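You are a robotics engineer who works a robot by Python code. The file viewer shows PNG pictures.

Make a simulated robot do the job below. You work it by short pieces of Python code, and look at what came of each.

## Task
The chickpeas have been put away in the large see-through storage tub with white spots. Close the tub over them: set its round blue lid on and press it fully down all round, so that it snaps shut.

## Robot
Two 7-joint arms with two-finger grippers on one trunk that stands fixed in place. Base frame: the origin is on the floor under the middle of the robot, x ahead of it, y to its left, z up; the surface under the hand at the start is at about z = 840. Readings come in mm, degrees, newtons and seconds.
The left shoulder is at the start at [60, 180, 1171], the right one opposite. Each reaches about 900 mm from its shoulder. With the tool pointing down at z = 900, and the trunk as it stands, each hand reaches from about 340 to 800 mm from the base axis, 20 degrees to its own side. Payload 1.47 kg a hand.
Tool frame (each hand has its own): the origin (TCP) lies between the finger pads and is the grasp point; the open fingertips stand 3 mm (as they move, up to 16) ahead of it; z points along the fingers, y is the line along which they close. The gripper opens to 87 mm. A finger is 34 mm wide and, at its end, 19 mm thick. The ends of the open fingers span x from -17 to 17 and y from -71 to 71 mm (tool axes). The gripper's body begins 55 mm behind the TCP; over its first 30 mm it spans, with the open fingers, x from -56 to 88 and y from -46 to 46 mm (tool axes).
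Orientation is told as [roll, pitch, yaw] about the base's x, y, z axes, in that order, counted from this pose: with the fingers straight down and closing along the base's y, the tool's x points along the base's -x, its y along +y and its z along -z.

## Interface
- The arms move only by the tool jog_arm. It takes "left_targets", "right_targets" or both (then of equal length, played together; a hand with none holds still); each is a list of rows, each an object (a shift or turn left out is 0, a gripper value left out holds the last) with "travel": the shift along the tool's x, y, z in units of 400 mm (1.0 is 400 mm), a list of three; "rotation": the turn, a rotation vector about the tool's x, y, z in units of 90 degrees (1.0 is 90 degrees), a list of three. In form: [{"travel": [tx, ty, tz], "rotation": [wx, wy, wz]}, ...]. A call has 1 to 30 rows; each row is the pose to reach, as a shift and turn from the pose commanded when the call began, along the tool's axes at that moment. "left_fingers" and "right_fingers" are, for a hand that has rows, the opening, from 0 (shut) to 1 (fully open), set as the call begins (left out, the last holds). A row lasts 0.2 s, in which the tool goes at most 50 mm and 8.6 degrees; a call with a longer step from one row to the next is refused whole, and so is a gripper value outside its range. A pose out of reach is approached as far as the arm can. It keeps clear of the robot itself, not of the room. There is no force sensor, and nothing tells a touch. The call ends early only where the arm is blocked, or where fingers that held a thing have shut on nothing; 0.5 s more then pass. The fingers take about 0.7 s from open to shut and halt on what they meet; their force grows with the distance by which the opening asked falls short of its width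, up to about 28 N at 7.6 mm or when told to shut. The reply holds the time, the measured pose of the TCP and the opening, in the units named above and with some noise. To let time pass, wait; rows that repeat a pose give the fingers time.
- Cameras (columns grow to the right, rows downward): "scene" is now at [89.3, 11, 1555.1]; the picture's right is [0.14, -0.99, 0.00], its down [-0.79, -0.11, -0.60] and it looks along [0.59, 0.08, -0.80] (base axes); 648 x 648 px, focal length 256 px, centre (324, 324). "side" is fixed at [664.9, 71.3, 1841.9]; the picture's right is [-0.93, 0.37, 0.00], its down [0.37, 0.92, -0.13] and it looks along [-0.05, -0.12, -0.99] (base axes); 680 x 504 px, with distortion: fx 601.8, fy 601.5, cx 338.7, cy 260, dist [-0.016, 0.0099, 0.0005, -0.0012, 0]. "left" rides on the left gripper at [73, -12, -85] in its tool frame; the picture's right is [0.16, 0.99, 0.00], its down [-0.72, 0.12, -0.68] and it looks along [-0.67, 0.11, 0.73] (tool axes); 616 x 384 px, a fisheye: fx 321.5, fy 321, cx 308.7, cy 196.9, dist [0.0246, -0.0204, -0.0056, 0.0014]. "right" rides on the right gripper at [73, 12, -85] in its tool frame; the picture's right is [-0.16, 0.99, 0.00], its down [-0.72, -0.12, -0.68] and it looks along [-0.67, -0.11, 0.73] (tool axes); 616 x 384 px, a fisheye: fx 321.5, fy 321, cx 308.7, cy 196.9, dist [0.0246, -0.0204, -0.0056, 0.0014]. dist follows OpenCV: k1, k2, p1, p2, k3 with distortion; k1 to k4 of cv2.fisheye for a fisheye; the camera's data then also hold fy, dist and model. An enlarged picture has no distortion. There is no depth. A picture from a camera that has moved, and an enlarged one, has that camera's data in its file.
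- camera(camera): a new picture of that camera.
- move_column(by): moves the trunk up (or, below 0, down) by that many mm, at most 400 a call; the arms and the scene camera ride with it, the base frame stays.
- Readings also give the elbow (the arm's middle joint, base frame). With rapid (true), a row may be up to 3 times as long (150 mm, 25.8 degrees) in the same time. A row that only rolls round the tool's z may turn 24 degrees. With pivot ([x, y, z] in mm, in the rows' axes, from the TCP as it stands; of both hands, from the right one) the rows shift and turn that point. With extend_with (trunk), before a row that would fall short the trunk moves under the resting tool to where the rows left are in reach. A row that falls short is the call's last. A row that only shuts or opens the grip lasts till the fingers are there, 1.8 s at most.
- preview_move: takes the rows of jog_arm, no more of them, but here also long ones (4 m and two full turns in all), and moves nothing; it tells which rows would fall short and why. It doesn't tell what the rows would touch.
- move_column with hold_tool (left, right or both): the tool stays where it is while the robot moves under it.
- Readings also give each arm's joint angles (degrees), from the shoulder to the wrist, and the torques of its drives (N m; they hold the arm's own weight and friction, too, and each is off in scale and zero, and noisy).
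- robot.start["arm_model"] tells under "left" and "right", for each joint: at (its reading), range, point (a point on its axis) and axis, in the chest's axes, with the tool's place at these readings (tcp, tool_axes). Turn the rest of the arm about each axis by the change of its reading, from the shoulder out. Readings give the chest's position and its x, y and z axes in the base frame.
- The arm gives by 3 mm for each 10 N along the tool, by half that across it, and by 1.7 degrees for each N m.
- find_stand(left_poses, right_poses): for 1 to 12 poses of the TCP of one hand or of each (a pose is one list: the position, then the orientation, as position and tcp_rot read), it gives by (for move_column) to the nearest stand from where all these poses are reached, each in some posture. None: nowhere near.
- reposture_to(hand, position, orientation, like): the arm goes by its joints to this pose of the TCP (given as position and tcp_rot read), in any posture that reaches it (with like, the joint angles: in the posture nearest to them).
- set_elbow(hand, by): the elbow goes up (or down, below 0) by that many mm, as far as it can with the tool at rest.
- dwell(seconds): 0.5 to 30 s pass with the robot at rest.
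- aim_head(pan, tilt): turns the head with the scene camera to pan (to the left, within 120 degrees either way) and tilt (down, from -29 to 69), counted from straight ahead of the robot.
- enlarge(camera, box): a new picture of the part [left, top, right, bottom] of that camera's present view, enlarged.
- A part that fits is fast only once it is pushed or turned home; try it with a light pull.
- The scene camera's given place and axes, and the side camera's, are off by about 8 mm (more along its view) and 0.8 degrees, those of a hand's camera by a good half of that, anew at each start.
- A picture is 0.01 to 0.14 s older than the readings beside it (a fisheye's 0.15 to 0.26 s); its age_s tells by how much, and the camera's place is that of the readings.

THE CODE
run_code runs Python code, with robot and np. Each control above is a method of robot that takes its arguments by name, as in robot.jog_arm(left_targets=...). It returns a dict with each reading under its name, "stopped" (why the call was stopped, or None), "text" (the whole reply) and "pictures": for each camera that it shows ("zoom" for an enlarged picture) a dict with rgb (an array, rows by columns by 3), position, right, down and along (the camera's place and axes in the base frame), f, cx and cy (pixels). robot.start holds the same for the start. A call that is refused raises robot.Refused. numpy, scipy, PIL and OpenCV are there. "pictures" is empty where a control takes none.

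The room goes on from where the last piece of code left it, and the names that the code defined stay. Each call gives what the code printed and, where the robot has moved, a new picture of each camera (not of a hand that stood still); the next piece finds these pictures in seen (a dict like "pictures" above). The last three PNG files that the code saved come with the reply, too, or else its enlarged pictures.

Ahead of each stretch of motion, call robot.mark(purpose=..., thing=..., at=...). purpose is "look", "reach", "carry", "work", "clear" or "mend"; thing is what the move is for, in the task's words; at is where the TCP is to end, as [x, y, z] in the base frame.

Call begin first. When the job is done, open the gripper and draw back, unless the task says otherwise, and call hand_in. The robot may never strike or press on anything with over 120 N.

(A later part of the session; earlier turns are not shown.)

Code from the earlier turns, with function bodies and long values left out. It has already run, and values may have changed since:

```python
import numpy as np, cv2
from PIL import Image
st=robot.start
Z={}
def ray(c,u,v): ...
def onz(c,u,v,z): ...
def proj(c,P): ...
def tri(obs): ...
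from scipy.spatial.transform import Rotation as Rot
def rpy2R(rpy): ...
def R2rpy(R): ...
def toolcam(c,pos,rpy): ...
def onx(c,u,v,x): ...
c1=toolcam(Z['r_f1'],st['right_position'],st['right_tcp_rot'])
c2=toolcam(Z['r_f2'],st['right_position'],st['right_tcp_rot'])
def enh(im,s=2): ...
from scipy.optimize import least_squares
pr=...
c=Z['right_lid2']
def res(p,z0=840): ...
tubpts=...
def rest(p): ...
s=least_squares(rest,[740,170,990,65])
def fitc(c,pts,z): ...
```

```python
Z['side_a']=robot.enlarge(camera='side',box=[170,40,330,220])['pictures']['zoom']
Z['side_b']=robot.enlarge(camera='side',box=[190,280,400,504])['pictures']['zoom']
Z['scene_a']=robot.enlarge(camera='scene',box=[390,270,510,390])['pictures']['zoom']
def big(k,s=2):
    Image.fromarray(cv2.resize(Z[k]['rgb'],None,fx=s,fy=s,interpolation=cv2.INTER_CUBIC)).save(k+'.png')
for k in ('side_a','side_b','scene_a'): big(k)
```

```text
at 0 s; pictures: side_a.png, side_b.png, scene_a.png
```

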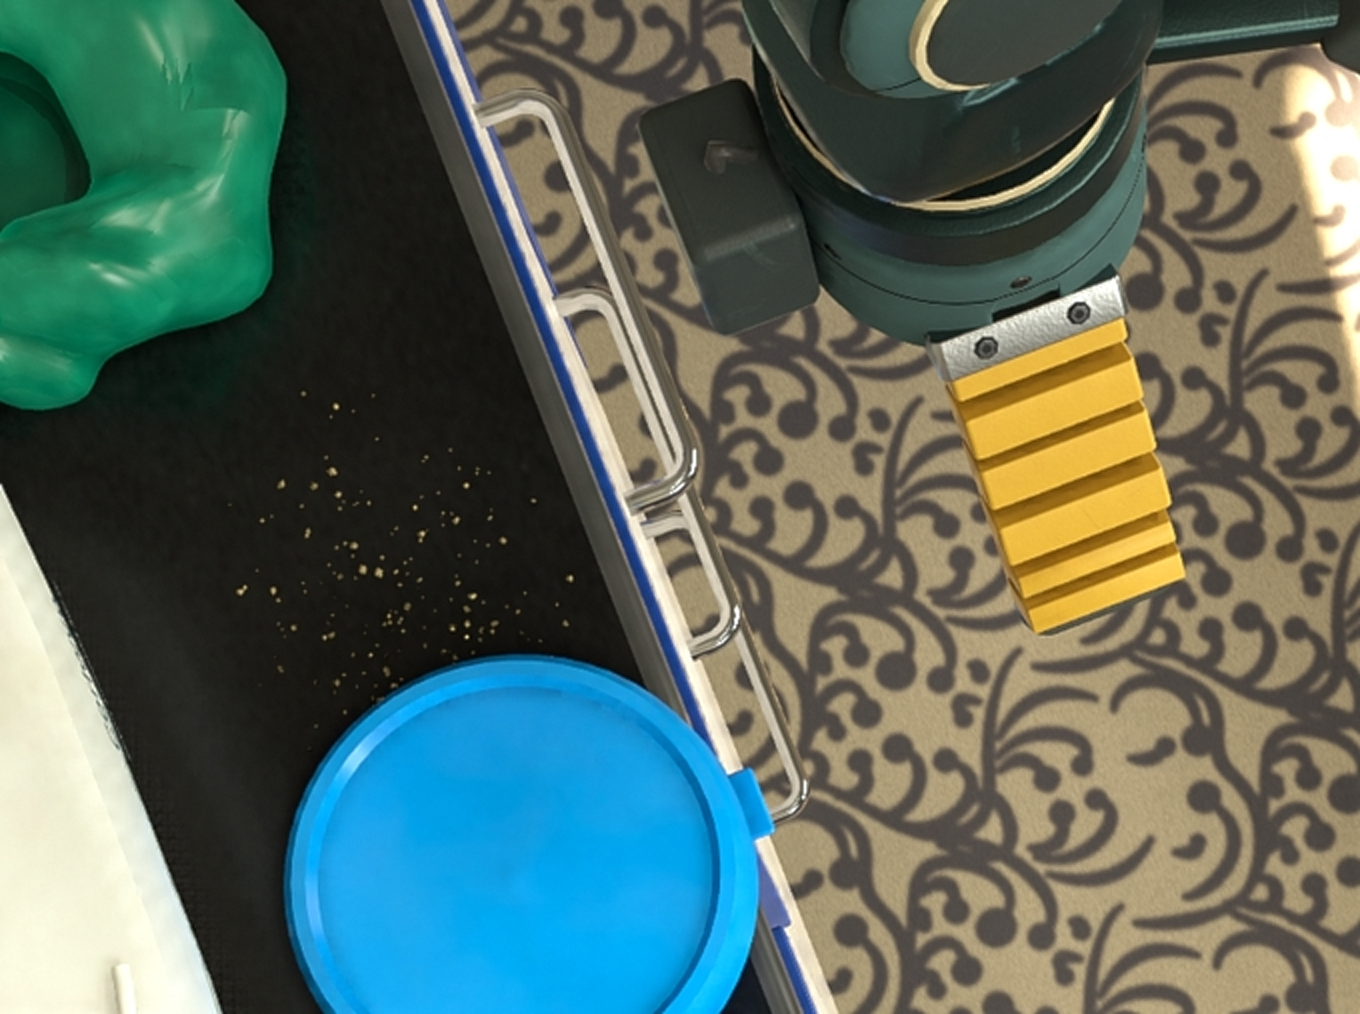

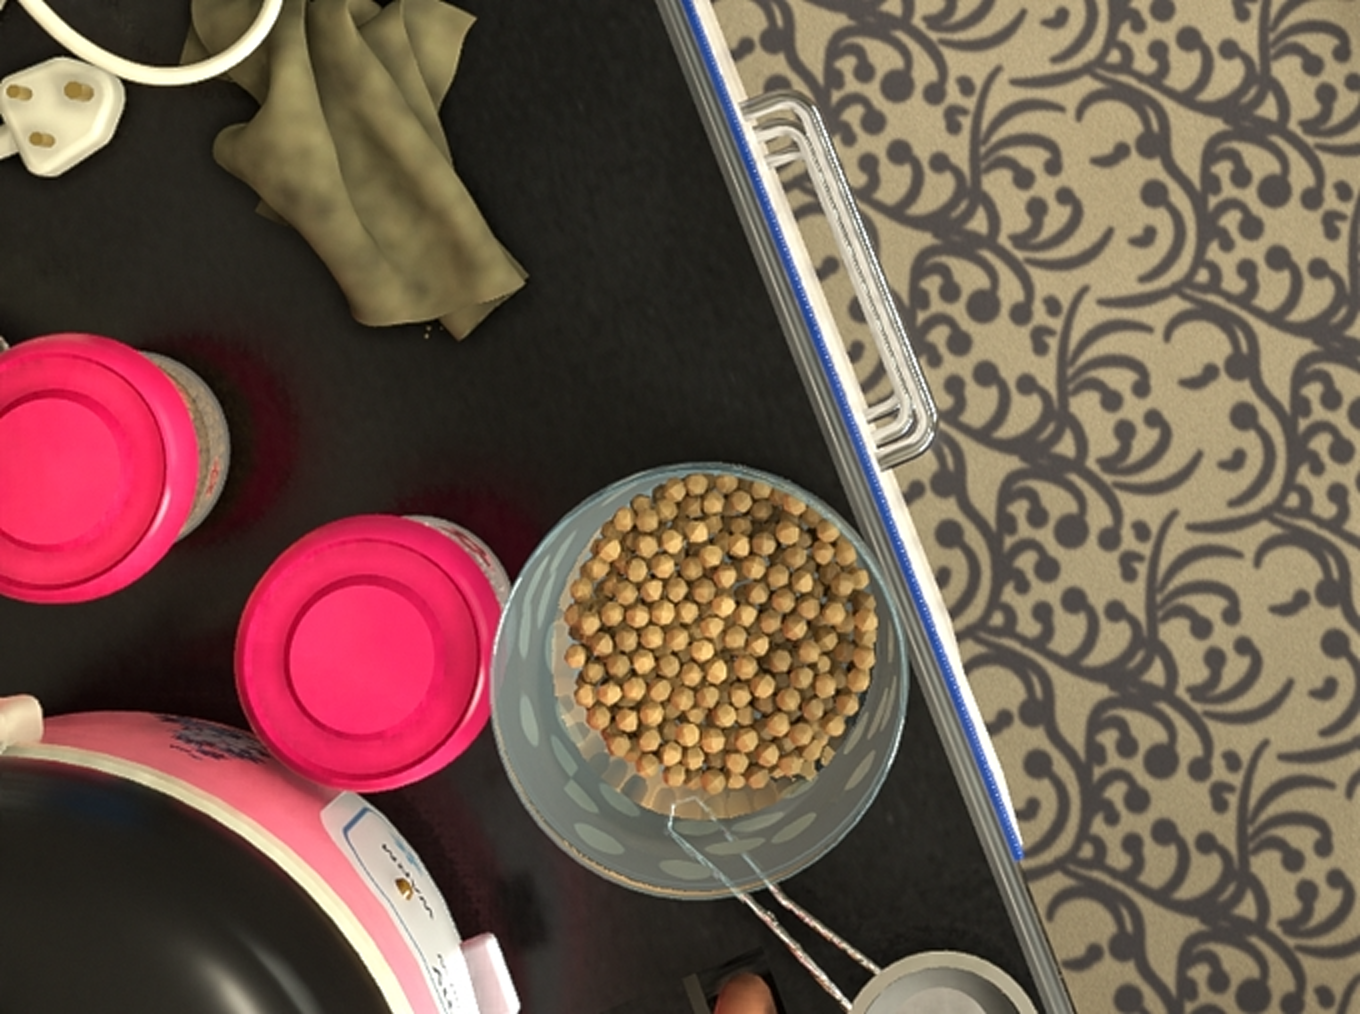

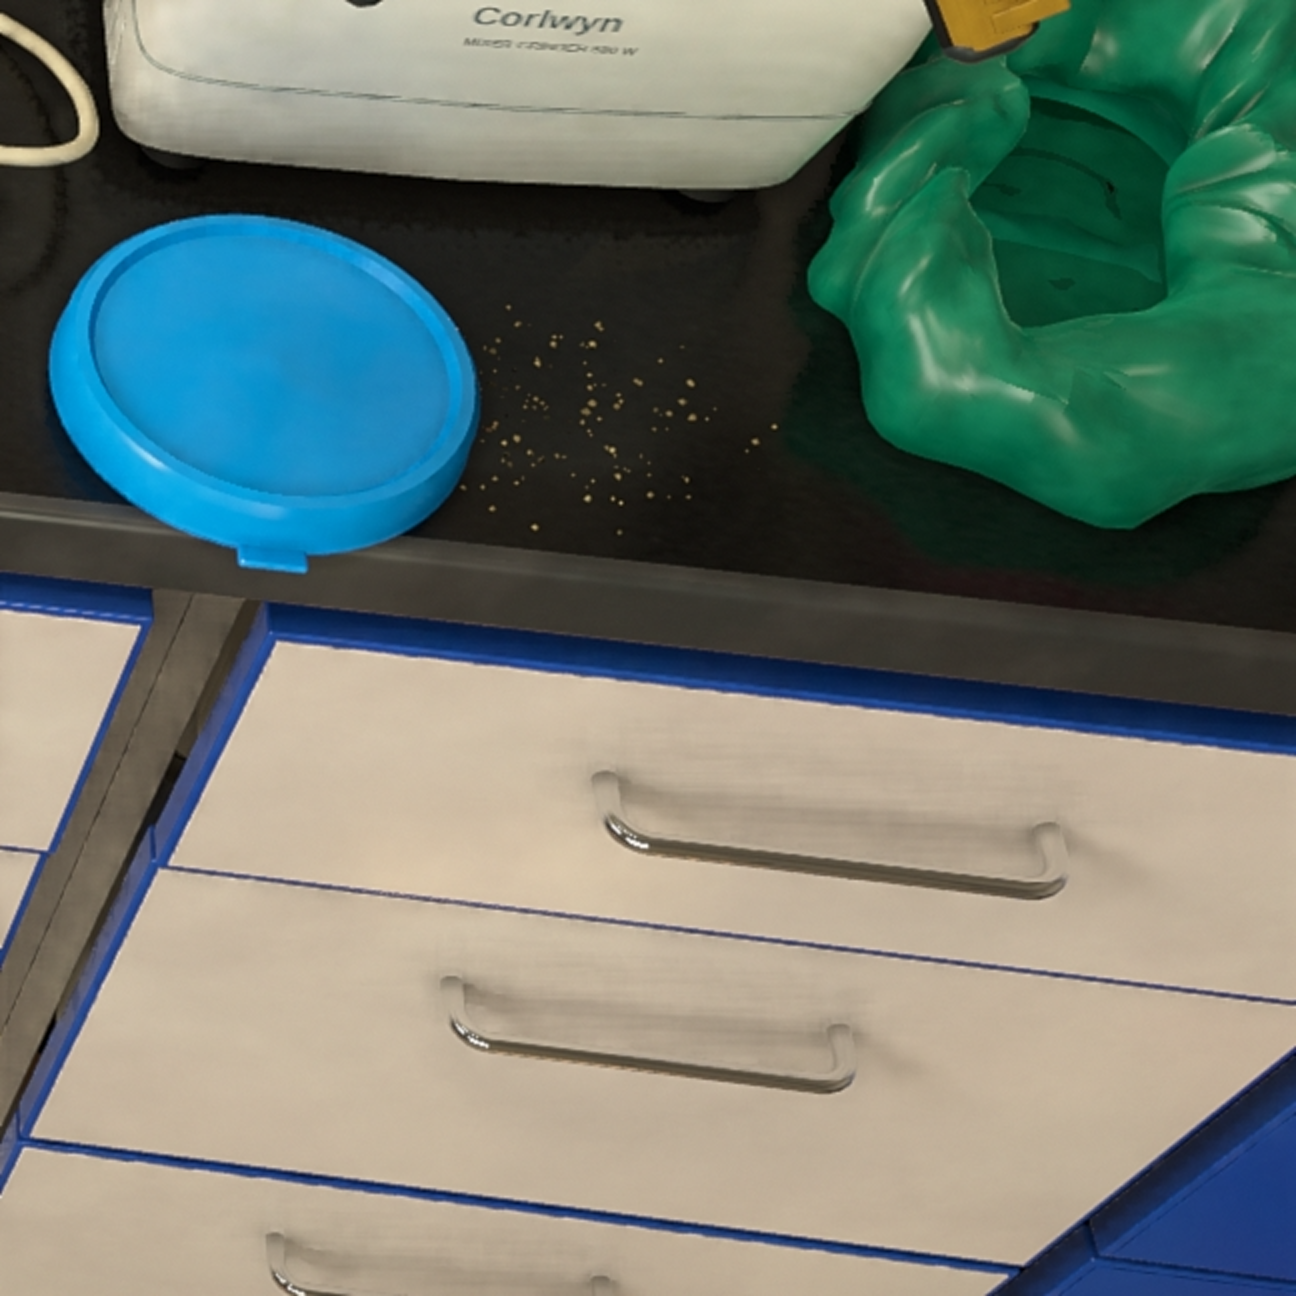

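```python
Z['scene_b']=robot.enlarge(camera='scene',box=[260,235,380,355])['pictures']['zoom']
Z['left_a']=robot.enlarge(camera='left',box=[130,50,350,200])['pictures']['zoom']
Z['right_a']=robot.enlarge(camera='right',box=[135,35,345,200])['pictures']['zoom']
for k in ('scene_b','left_a','right_a'): big(k)
```

```text
at 0 s; pictures: scene_b.png, left_a.png, right_a.png
```

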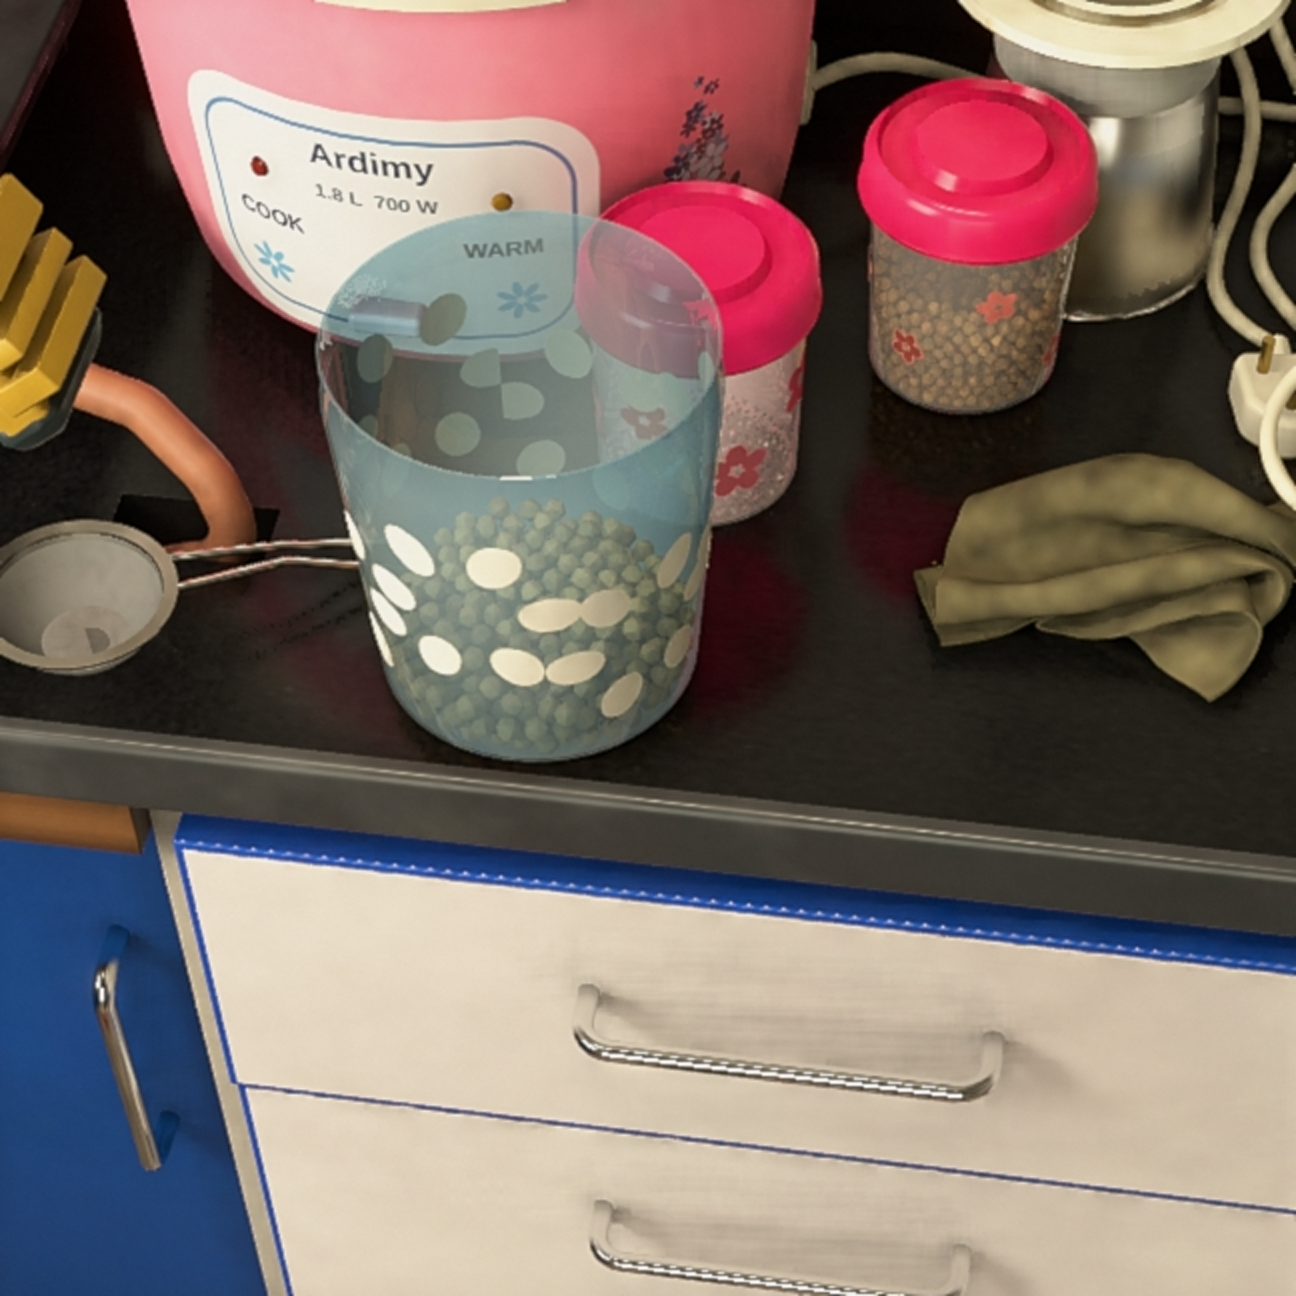

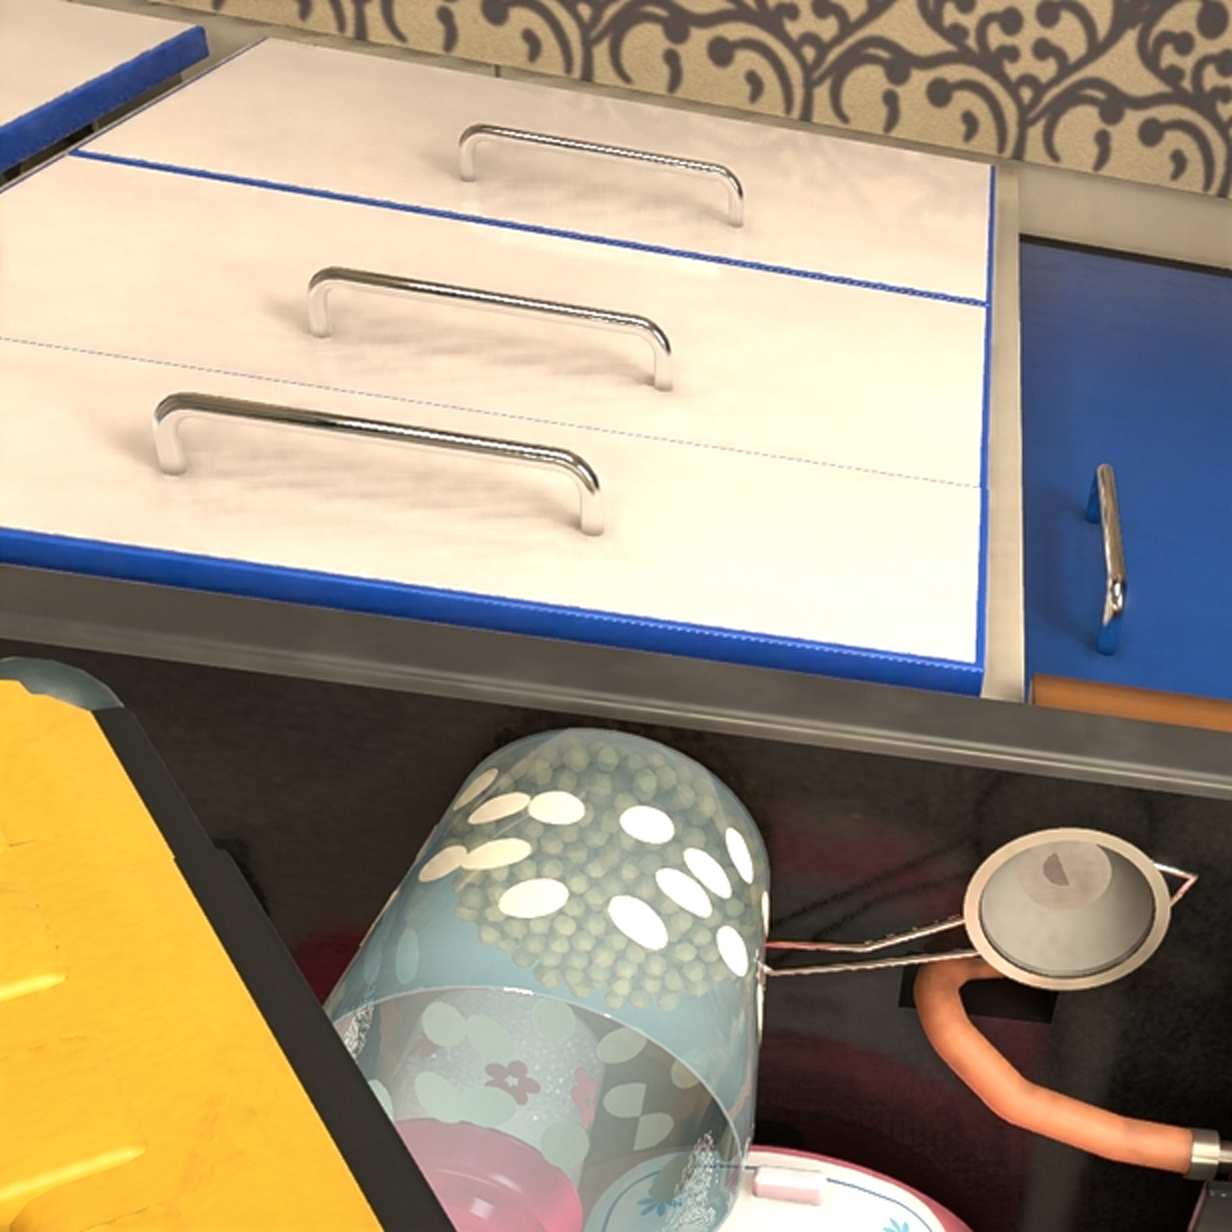

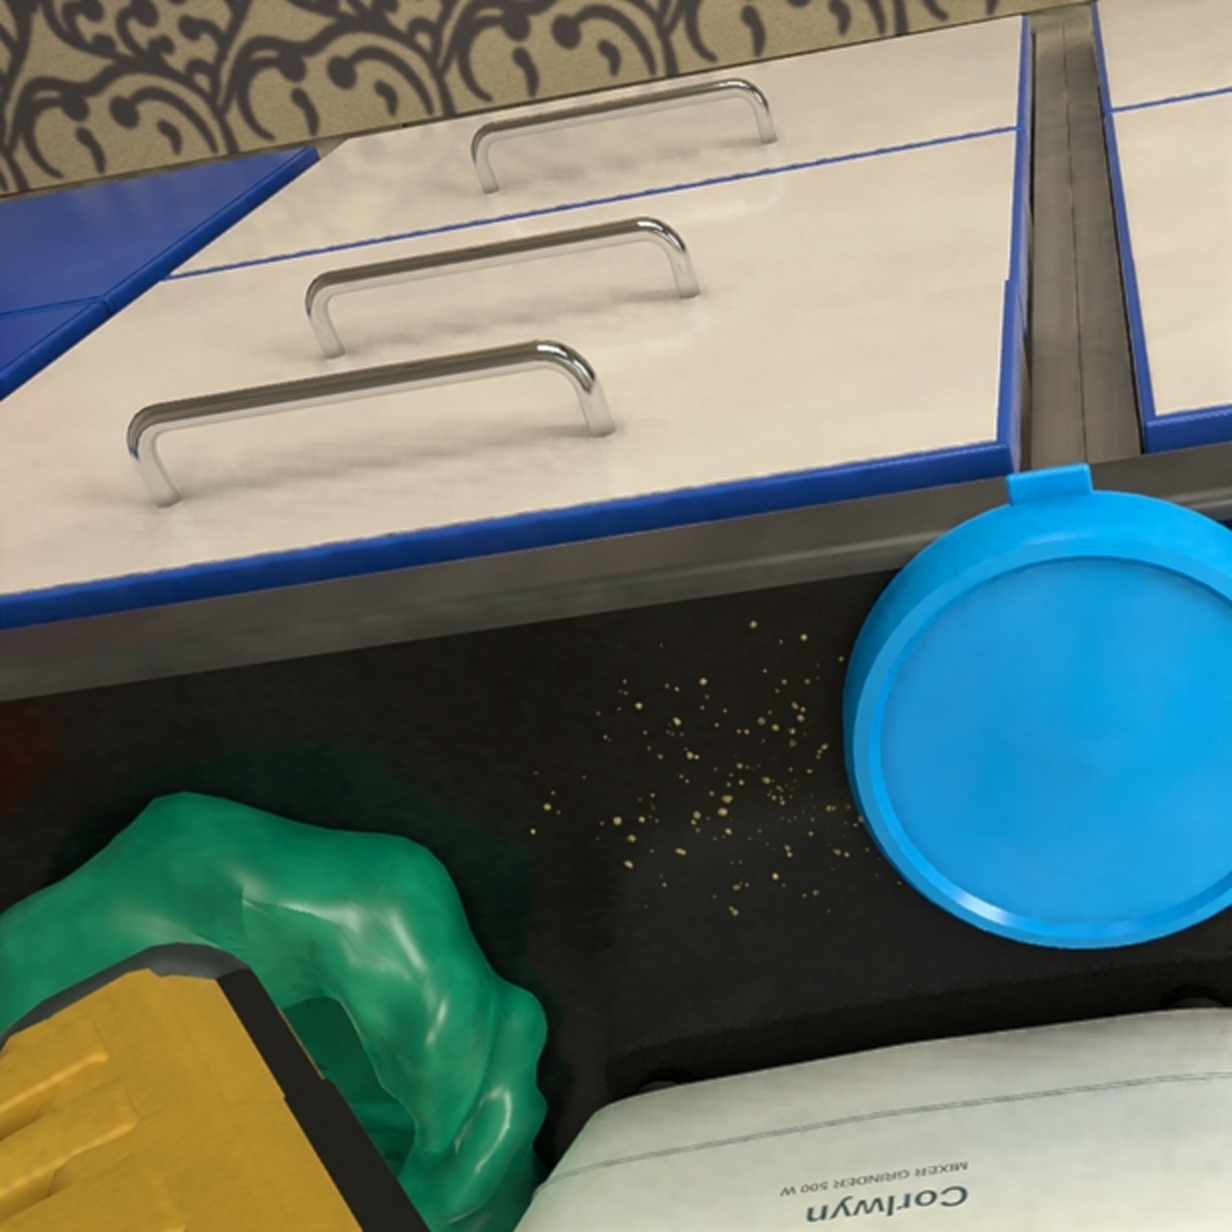

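```python
Z['right_b']=robot.enlarge(camera='right',box=[380,15,540,210])['pictures']['zoom']
Z['side_lg']=robot.enlarge(camera='side',box=[505,365,645,475])['pictures']['zoom']
for k in ('right_b','side_lg','left_lid'): big(k)
```

```text
at 0 s; pictures: right_b.png, side_lg.png, left_lid.png
```

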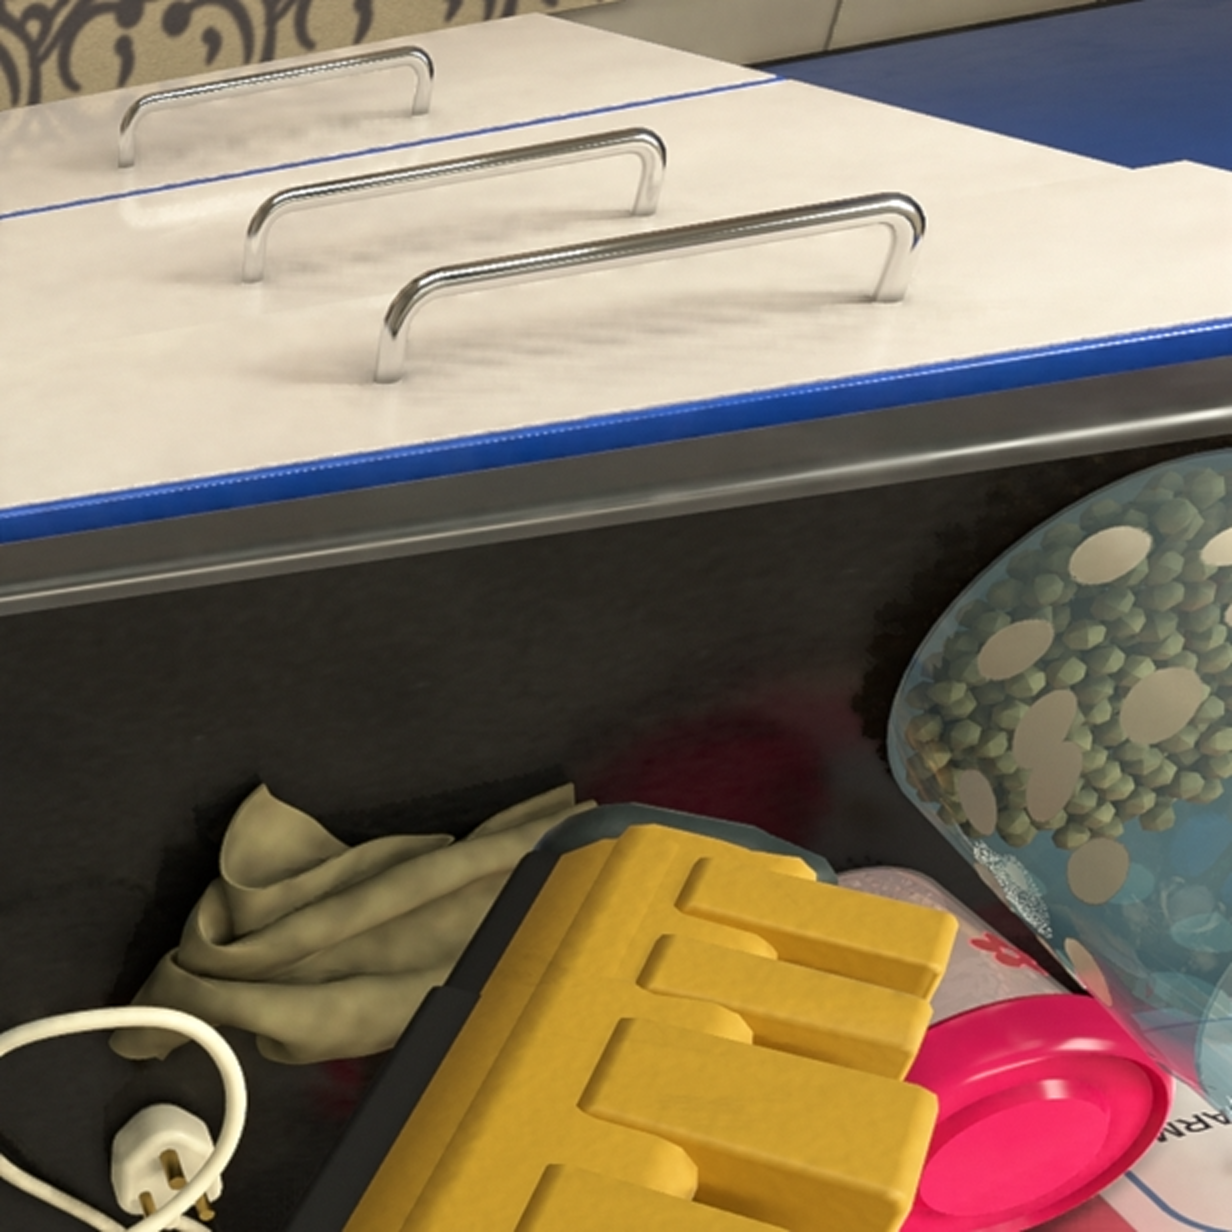

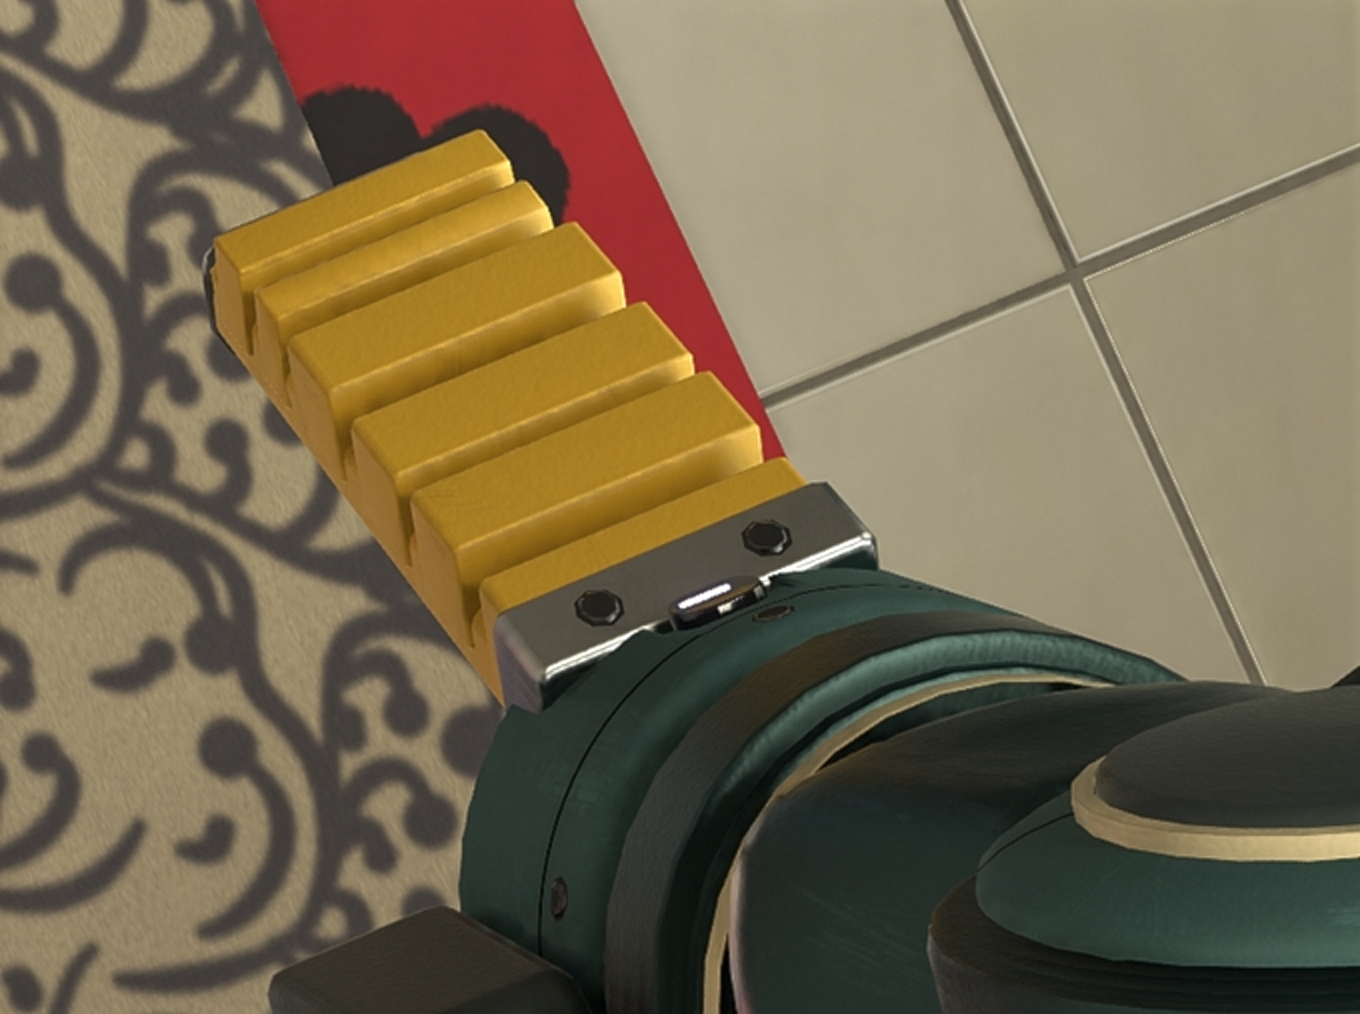

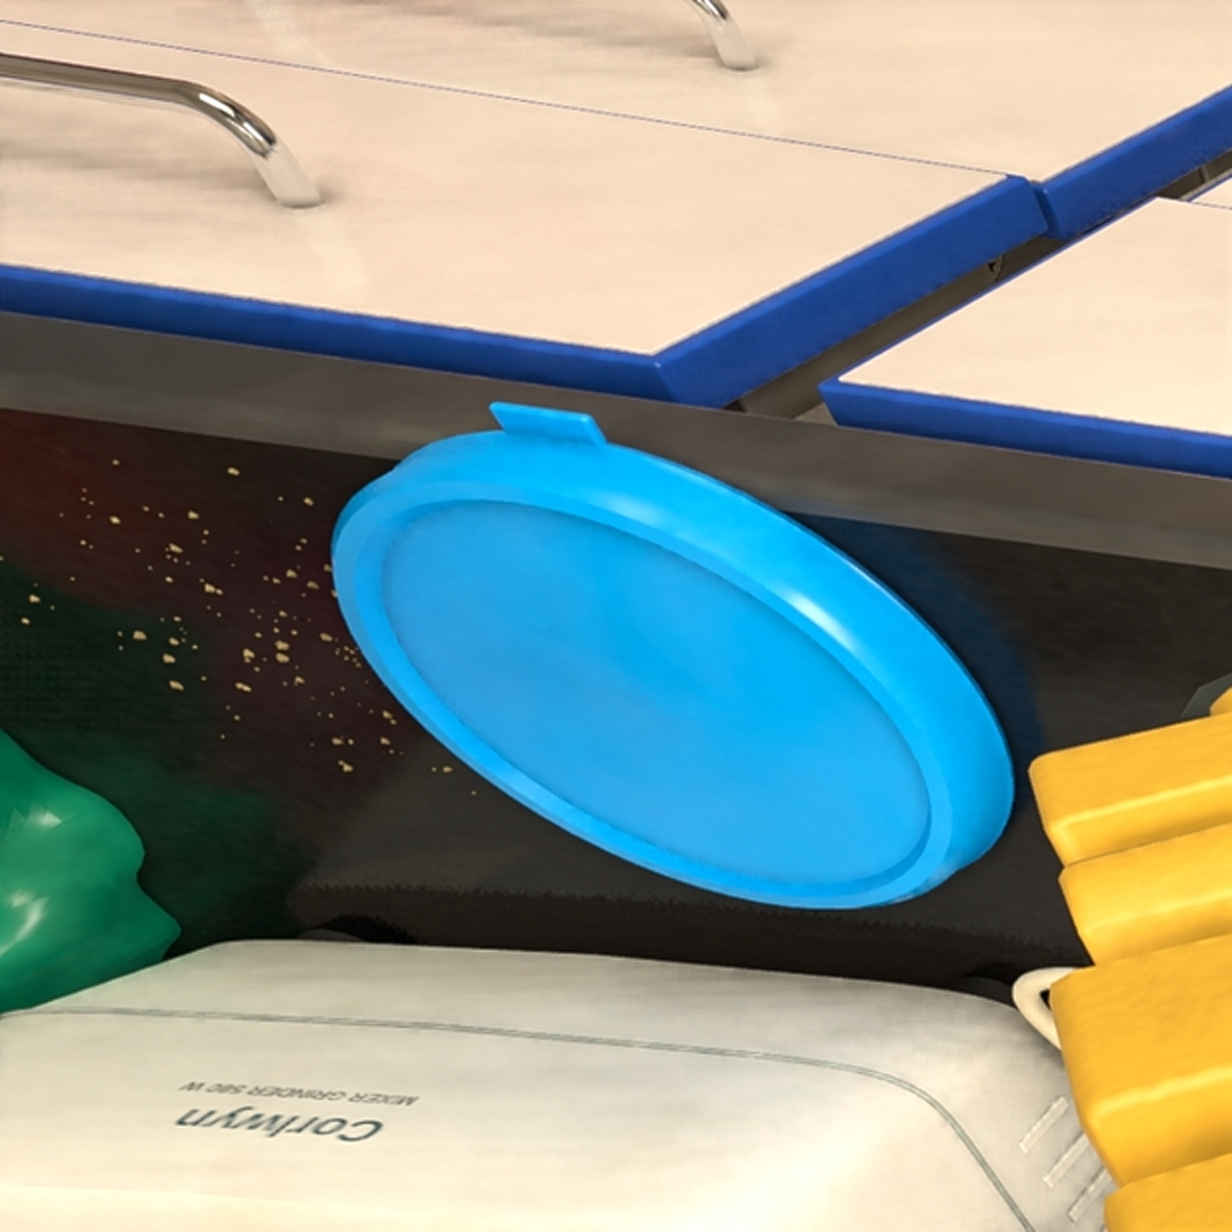

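```python
def o2(k,u,v): return (k,u/2,v/2)
PTS={
'c1':[o2('side_a',570,578),o2('scene_a',535,527),o2('right_a',753,624),o2('left_lid',233,471)],
'c2':[o2('side_a',336,406),o2('scene_a',755,441),o2('right_a',547,806),o2('left_lid',34,598)],
'c3':[o2('side_a',241,590),o2('scene_a',599,325),o2('right_a',734,912),o2('left_lid',346,767)],
'c4':[o2('side_a',282,484),o2('scene_a',690,383),o2('right_a',628,864),o2('left_lid',176,685)],
'c5':[o2('side_a',566,623),o2('scene_a',492,508),o2('right_a',804,637),o2('left_lid',308,501)],
'k1':[o2('side_b',476,17),o2('scene_b',1212,702),o2('right_b',264,783)],
'k2':[o2('side_b',528,279),o2('scene_b',941,646),o2('right_b',574,783)],
'warm':[o2('side_b',404,889),o2('scene_b',502,202),('left_tub',380,535),('right_tub',274,529)],
'cook':[o2('scene_b',260,166),('left_tub',583,564)],
'd1':[o2('scene_a',277,641),o2('right_a',996,439),o2('left_lid',652,354)],
'd2':[o2('scene_a',140,625),o2('right_a',1156,416),o2('left_lid',838,379)],
'd3':[o2('scene_b',184,849),o2('left_a',976,663),('right_tub',426,97)],
'd4':[o2('left_a',991,166),o2('right_b',538,13)],
'h1':[o2('scene_b',994,1036),o2('left_a',174,470),o2('right_b',387,378),o2('side_b',741,112)],
'h2':[o2('scene_b',589,988),o2('left_a',593,530),o2('right_b',888,298),o2('side_b',880,458)],
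'h3':[o2('scene_b',960,1248),o2('left_a',320,333),o2('right_b',253,279)],
'h4':[o2('scene_b',604,1204),o2('left_a',663,387),o2('right_b',644,212)],
'h5':[o2('scene_a',604,776),o2('right_a',602,431),o2('left_lid',300,202),o2('side_a',627,503)],
'h6':[o2('scene_a',1046,828),o2('right_a',170,501),o2('side_a',477,117)],
's1':[o2('scene_b',493,568),o2('left_a',533,898),('right_tub',430,245)],
's2':[o2('scene_b',517,666),o2('left_a',557,807),('right_tub',321,216)],
's3':[o2('scene_b',576,667),o2('left_a',498,808),('right_tub',270,230)],
's4':[o2('scene_b',622,695),o2('left_a',476,790),('right_tub',200,238)],
't1':[o2('side_lid2',1094,267),o2('scene_a',306,571),o2('right_lid2',428,141),o2('left_lid',491,405)],
't2':[o2('side_lid2',1141,393),o2('scene_a',240,564),o2('right_lid2',606,113),o2('left_lid',589,417)],
}
# gripper features: (feature, hand, sx, sy, obs)
GF=[(0,'right',-1,1,o2('side_a',986,348)),(0,'right',1,1,o2('side_a',1078,313)),(0,'right',-1,1,('scene_rg',238,342)),(0,'right',1,1,('scene_rg',245,372)),
(0,'left',-1,-1,o2('side_lg',599,607)),(0,'left',1,-1,o2('side_lg',766,537)),(0,'left',-1,-1,('scene_lg',412,343)),(0,'left',1,-1,('scene_lg',393,377)),
(1,'right',-1,1,o2('side_a',1038,633)),(1,'right',1,1,o2('side_a',1185,577)),(1,'right',1,1,('r_f2',408,97)),(1,'right',1,-1,('r_f1',215,118)),
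(1,'left',-1,-1,o2('side_lg',216,238)),(1,'left',1,-1,o2('side_lg',481,129)),(1,'left',1,-1,o2('left_lid',1031,762))]
CAMS=['scene','side','left','right']
def camof(k):
    n=k.split('_')[0];return {'r':'right','l':'left'}.get(n,n)
def corr(c,p):
    M=np.stack([c['right'],c['down'],c['along']],1)
    d=dict(c);d['position']=c['position']+M@p[:3]
    M2=M@Rot.from_rotvec(np.radians(p[3:6])).as_matrix()
    d['right'],d['down'],d['along']=M2.T
    return d
POSE={}  # picture key -> readings
def BA():
    names=list(PTS)
    X0=np.array([tri([(Z[k],u,v) for k,u,v in PTS[n]])[0] for n in names])
    p0=np.r_[np.zeros(24),[10,38,-65,17,71,-14],X0.ravel()]
    def f(p,det=False):
        cp={n:p[6*i:6*i+6] for i,n in enumerate(CAMS)};C={}
        def gc(k):
            if k not in C: C[k]=corr(Z[k],cp[camof(k)])
            return C[k]
        X=p[30:].reshape(-1,3);r=[];D=[]
        for n,P in zip(names,X):
            for k,u,v in PTS[n]:
                e=(proj(gc(k),P)[0]-[u,v]);r+=list(e/(1.5 if n[0] in 'hw' else 0.7));D.append((n,k,e))
        for fi,h,sx,sy,(k,u,v) in GF:
            s=POSE.get(k,st)
            P=np.array(s[h+'_position'])+rpy2R(s[h+'_tcp_rot'])@(p[24+3*fi:27+3*fi]*[sx,sy,1])
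            c=gc(k);sg=0.5*c['f']/np.linalg.norm(P-c['position'])
            e=proj(c,P)[0]-[u,v];r+=list(e/sg);D.append((fi,k,e))
        for n in CAMS:
            sp=np.array([5,5,8,.5,.5,.5])*(1 if n[0]=='s' else .55);r+=list(cp[n]/sp)
        return D if det else np.array(r)
    s=least_squares(f,p0,loss='soft_l1')
    cov=np.linalg.inv(s.jac.T@s.jac);sd=np.sqrt(np.diag(cov))
    global CP,XP
    CP={n:s.x[6*i:6*i+6] for i,n in enumerate(CAMS)};XP=dict(zip(names,s.x[30:].reshape(-1,3)))
    for i,n in enumerate(CAMS): print(n,CP[n].round(2).tolist(),sd[6*i:6*i+6].round(2).tolist())
    print(s.x[24:30])
    for i,n in enumerate(names): print(n,XP[n],sd[30+3*i:33+3*i])
    print([(a,b,e.round(1).tolist()) for a,b,e in f(s.x,True) if np.linalg.norm(e)>2])
BA()
def CC(k): return corr(Z[k],CP[camof(k)])
def rest(p):
    r=[]
    for k,pts in tubpts.items():
        for u,v in pts:
            P=onz(CC(k),u,v,p[2]);r.append(np.hypot(P[0]-p[0],P[1]-p[1])-p[3])
    return r
s=least_squares(rest,[740,170,990,65]);print(s.x,np.std(s.fun))
```

```text
scene [1.92, -2.17, -4.62, 0.02, -0.33, -0.23] [1.21, 2.3, 2.28, 0.17, 0.11, 0.06]
side [3.5, -4.72, 6.71, 0.14, 0.26, -0.29] [2.06, 1.78, 2.75, 0.14, 0.17, 0.07]
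left [4.88, -0.46, -0.31, -0.1, 0.22, 0.15] [1.01, 1.57, 1.84, 0.18, 0.06, 0.06]
right [-1.51, -0.46, -0.92, -0.22, 0.19, -0.47] [0.42, 1.57, 1.81, 0.18, 0.12, 0.08]
[  9.2  36.7 -69.3  16.2  74.2 -13.5]
c1 [ 702.3 -316.6  838.7] [1.3 1.  2.9]
c2 [ 750.5 -394.8  838.4] [1.4 1.3 3. ]
c3 [ 797.4 -349.8  838.5] [1.5 1.2 3. ]
c4 [ 774.4 -377.2  838.6] [1.4 1.3 3. ]
c5 [ 708.3 -303.6  838.7] [1.3 1.  2.9]
k1 [755.6 -75.1 842. ] [1.5 0.7 3.1]
k2 [772.   20.7 838.6] [1.6 0.8 3.1]
warm [864.5 190.2 941.1] [1.8 1.  3.2]
cook [872.4 279.3 941.1] [3.2 1.3 3.7]
d1 [ 680.8 -245.5  789.2] [1.4 0.9 2.9]
d2 [ 680.7 -199.5  789.6] [1.4 0.8 2.9]
d3 [680.5 280.9 789.5] [1.7 1.5 3.4]
d4 [684.4 280.8 101.1] [3.7 2.3 8.1]
h1 [679.7 -15.  733.5] [1.7 0.9 3.4]
h2 [679.2 134.6 734.2] [1.8 1.2 3.6]
h3 [684.6 -14.8 575.1] [2.3 1.2 4.3]
h4 [684.7 134.6 574.7] [2.4 1.4 4.4]
h5 [ 679.6 -374.5  734.1] [1.7 1.6 3.3]
h6 [ 679.8 -523.8  733.7] [1.8 2.3 3.8]
s1 [687.3 159.5 941.9] [1.2 0.8 2.9]
s2 [691.3 155.4 893.2] [1.4 0.9 3. ]
s3 [696.1 136.9 890.7] [1.4 0.8 3. ]
s4 [706.5 123.9 868.2] [1.4 0.8 3. ]
t1 [ 671.9 -240.   840.2] [1.2 0.8 2.8]
t2 [ 672.1 -218.8  839.6] [1.2 0.7 2.8]
[]
[750.4 160.5 979.7  63.9] 1.219112863427431
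at 0 s; pictures: none, as the robot has not moved
```

```python
def line_xz(obs):
    A=[];b=[]
    for k,u,v in obs:
        c=CC(k);d=ray(c,u,v);n=np.array([d[2],-d[0]]);n/=np.linalg.norm(n);A.append(n);b.append(n@c['position'][[0,2]])
    x=np.linalg.lstsq(np.array(A),np.array(b),rcond=None)[0];return x,np.array(A)@x-b
print('top edge',line_xz([o2('right_lid2',0,370),o2('right_lid2',1232,187),o2('side_lid2',847,0),o2('side_lid2',1237,1013),('scene_lid',0,411),('scene_lid',648,480)]))
print('low edge',line_xz([o2('right_lid2',0,203),o2('right_lid2',1232,19),o2('side_lid2',905,0),o2('side_lid2',1295,1013),('scene_lid',0,490),('scene_lid',648,562)]))
c=CC('right_lid2')
s=least_squares(res,[750,-230,70,65,60,57,15,15,13],args=(838,));print(s.x,np.std(s.fun))
def circ(C,R,n=120,Rm=np.eye(3)):
    a=np.linspace(0,2*np.pi,n,endpoint=False);return np.array(C)+np.stack([R*np.cos(a),R*np.sin(a),0*a],1)@Rm.T
def over(c,sets,name,s=2):
    im=cv2.resize(c['rgb'],None,fx=s,fy=s,interpolation=cv2.INTER_CUBIC)
    for P,col in zip(sets,[(255,0,0),(0,255,0),(255,255,0),(255,0,255),(255,255,255),(0,0,0)]):
        for u,v in proj(c,P):
            if abs(u)<5000 and abs(v)<5000: cv2.circle(im,(int(round(u*s)),int(round(v*s))),2,col,-1)
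    Image.fromarray(im).save(name+'.png')
for k in ('side_tub','scene_tub','right_tub'): over(CC(k),[circ([750.4,160.5,979.7],63.9,60),circ([750.4,160.5,838.5],56,60)],k)
```

```text
top edge (array([692.7, 838.2]), array([ 0.1,  0. , -0.1,  0. , -0.4,  0.3]))
low edge (array([685.2, 805. ]), array([-0. ,  0.5, -0.3,  0.1, -0.3,  0. ]))
[ 749.6 -229.8   70.9   65.9   61.9   58.9   18.2   18.5   15.8] 0.32762327642442746
at 0 s; pictures: side_tub.png, scene_tub.png, right_tub.png
```

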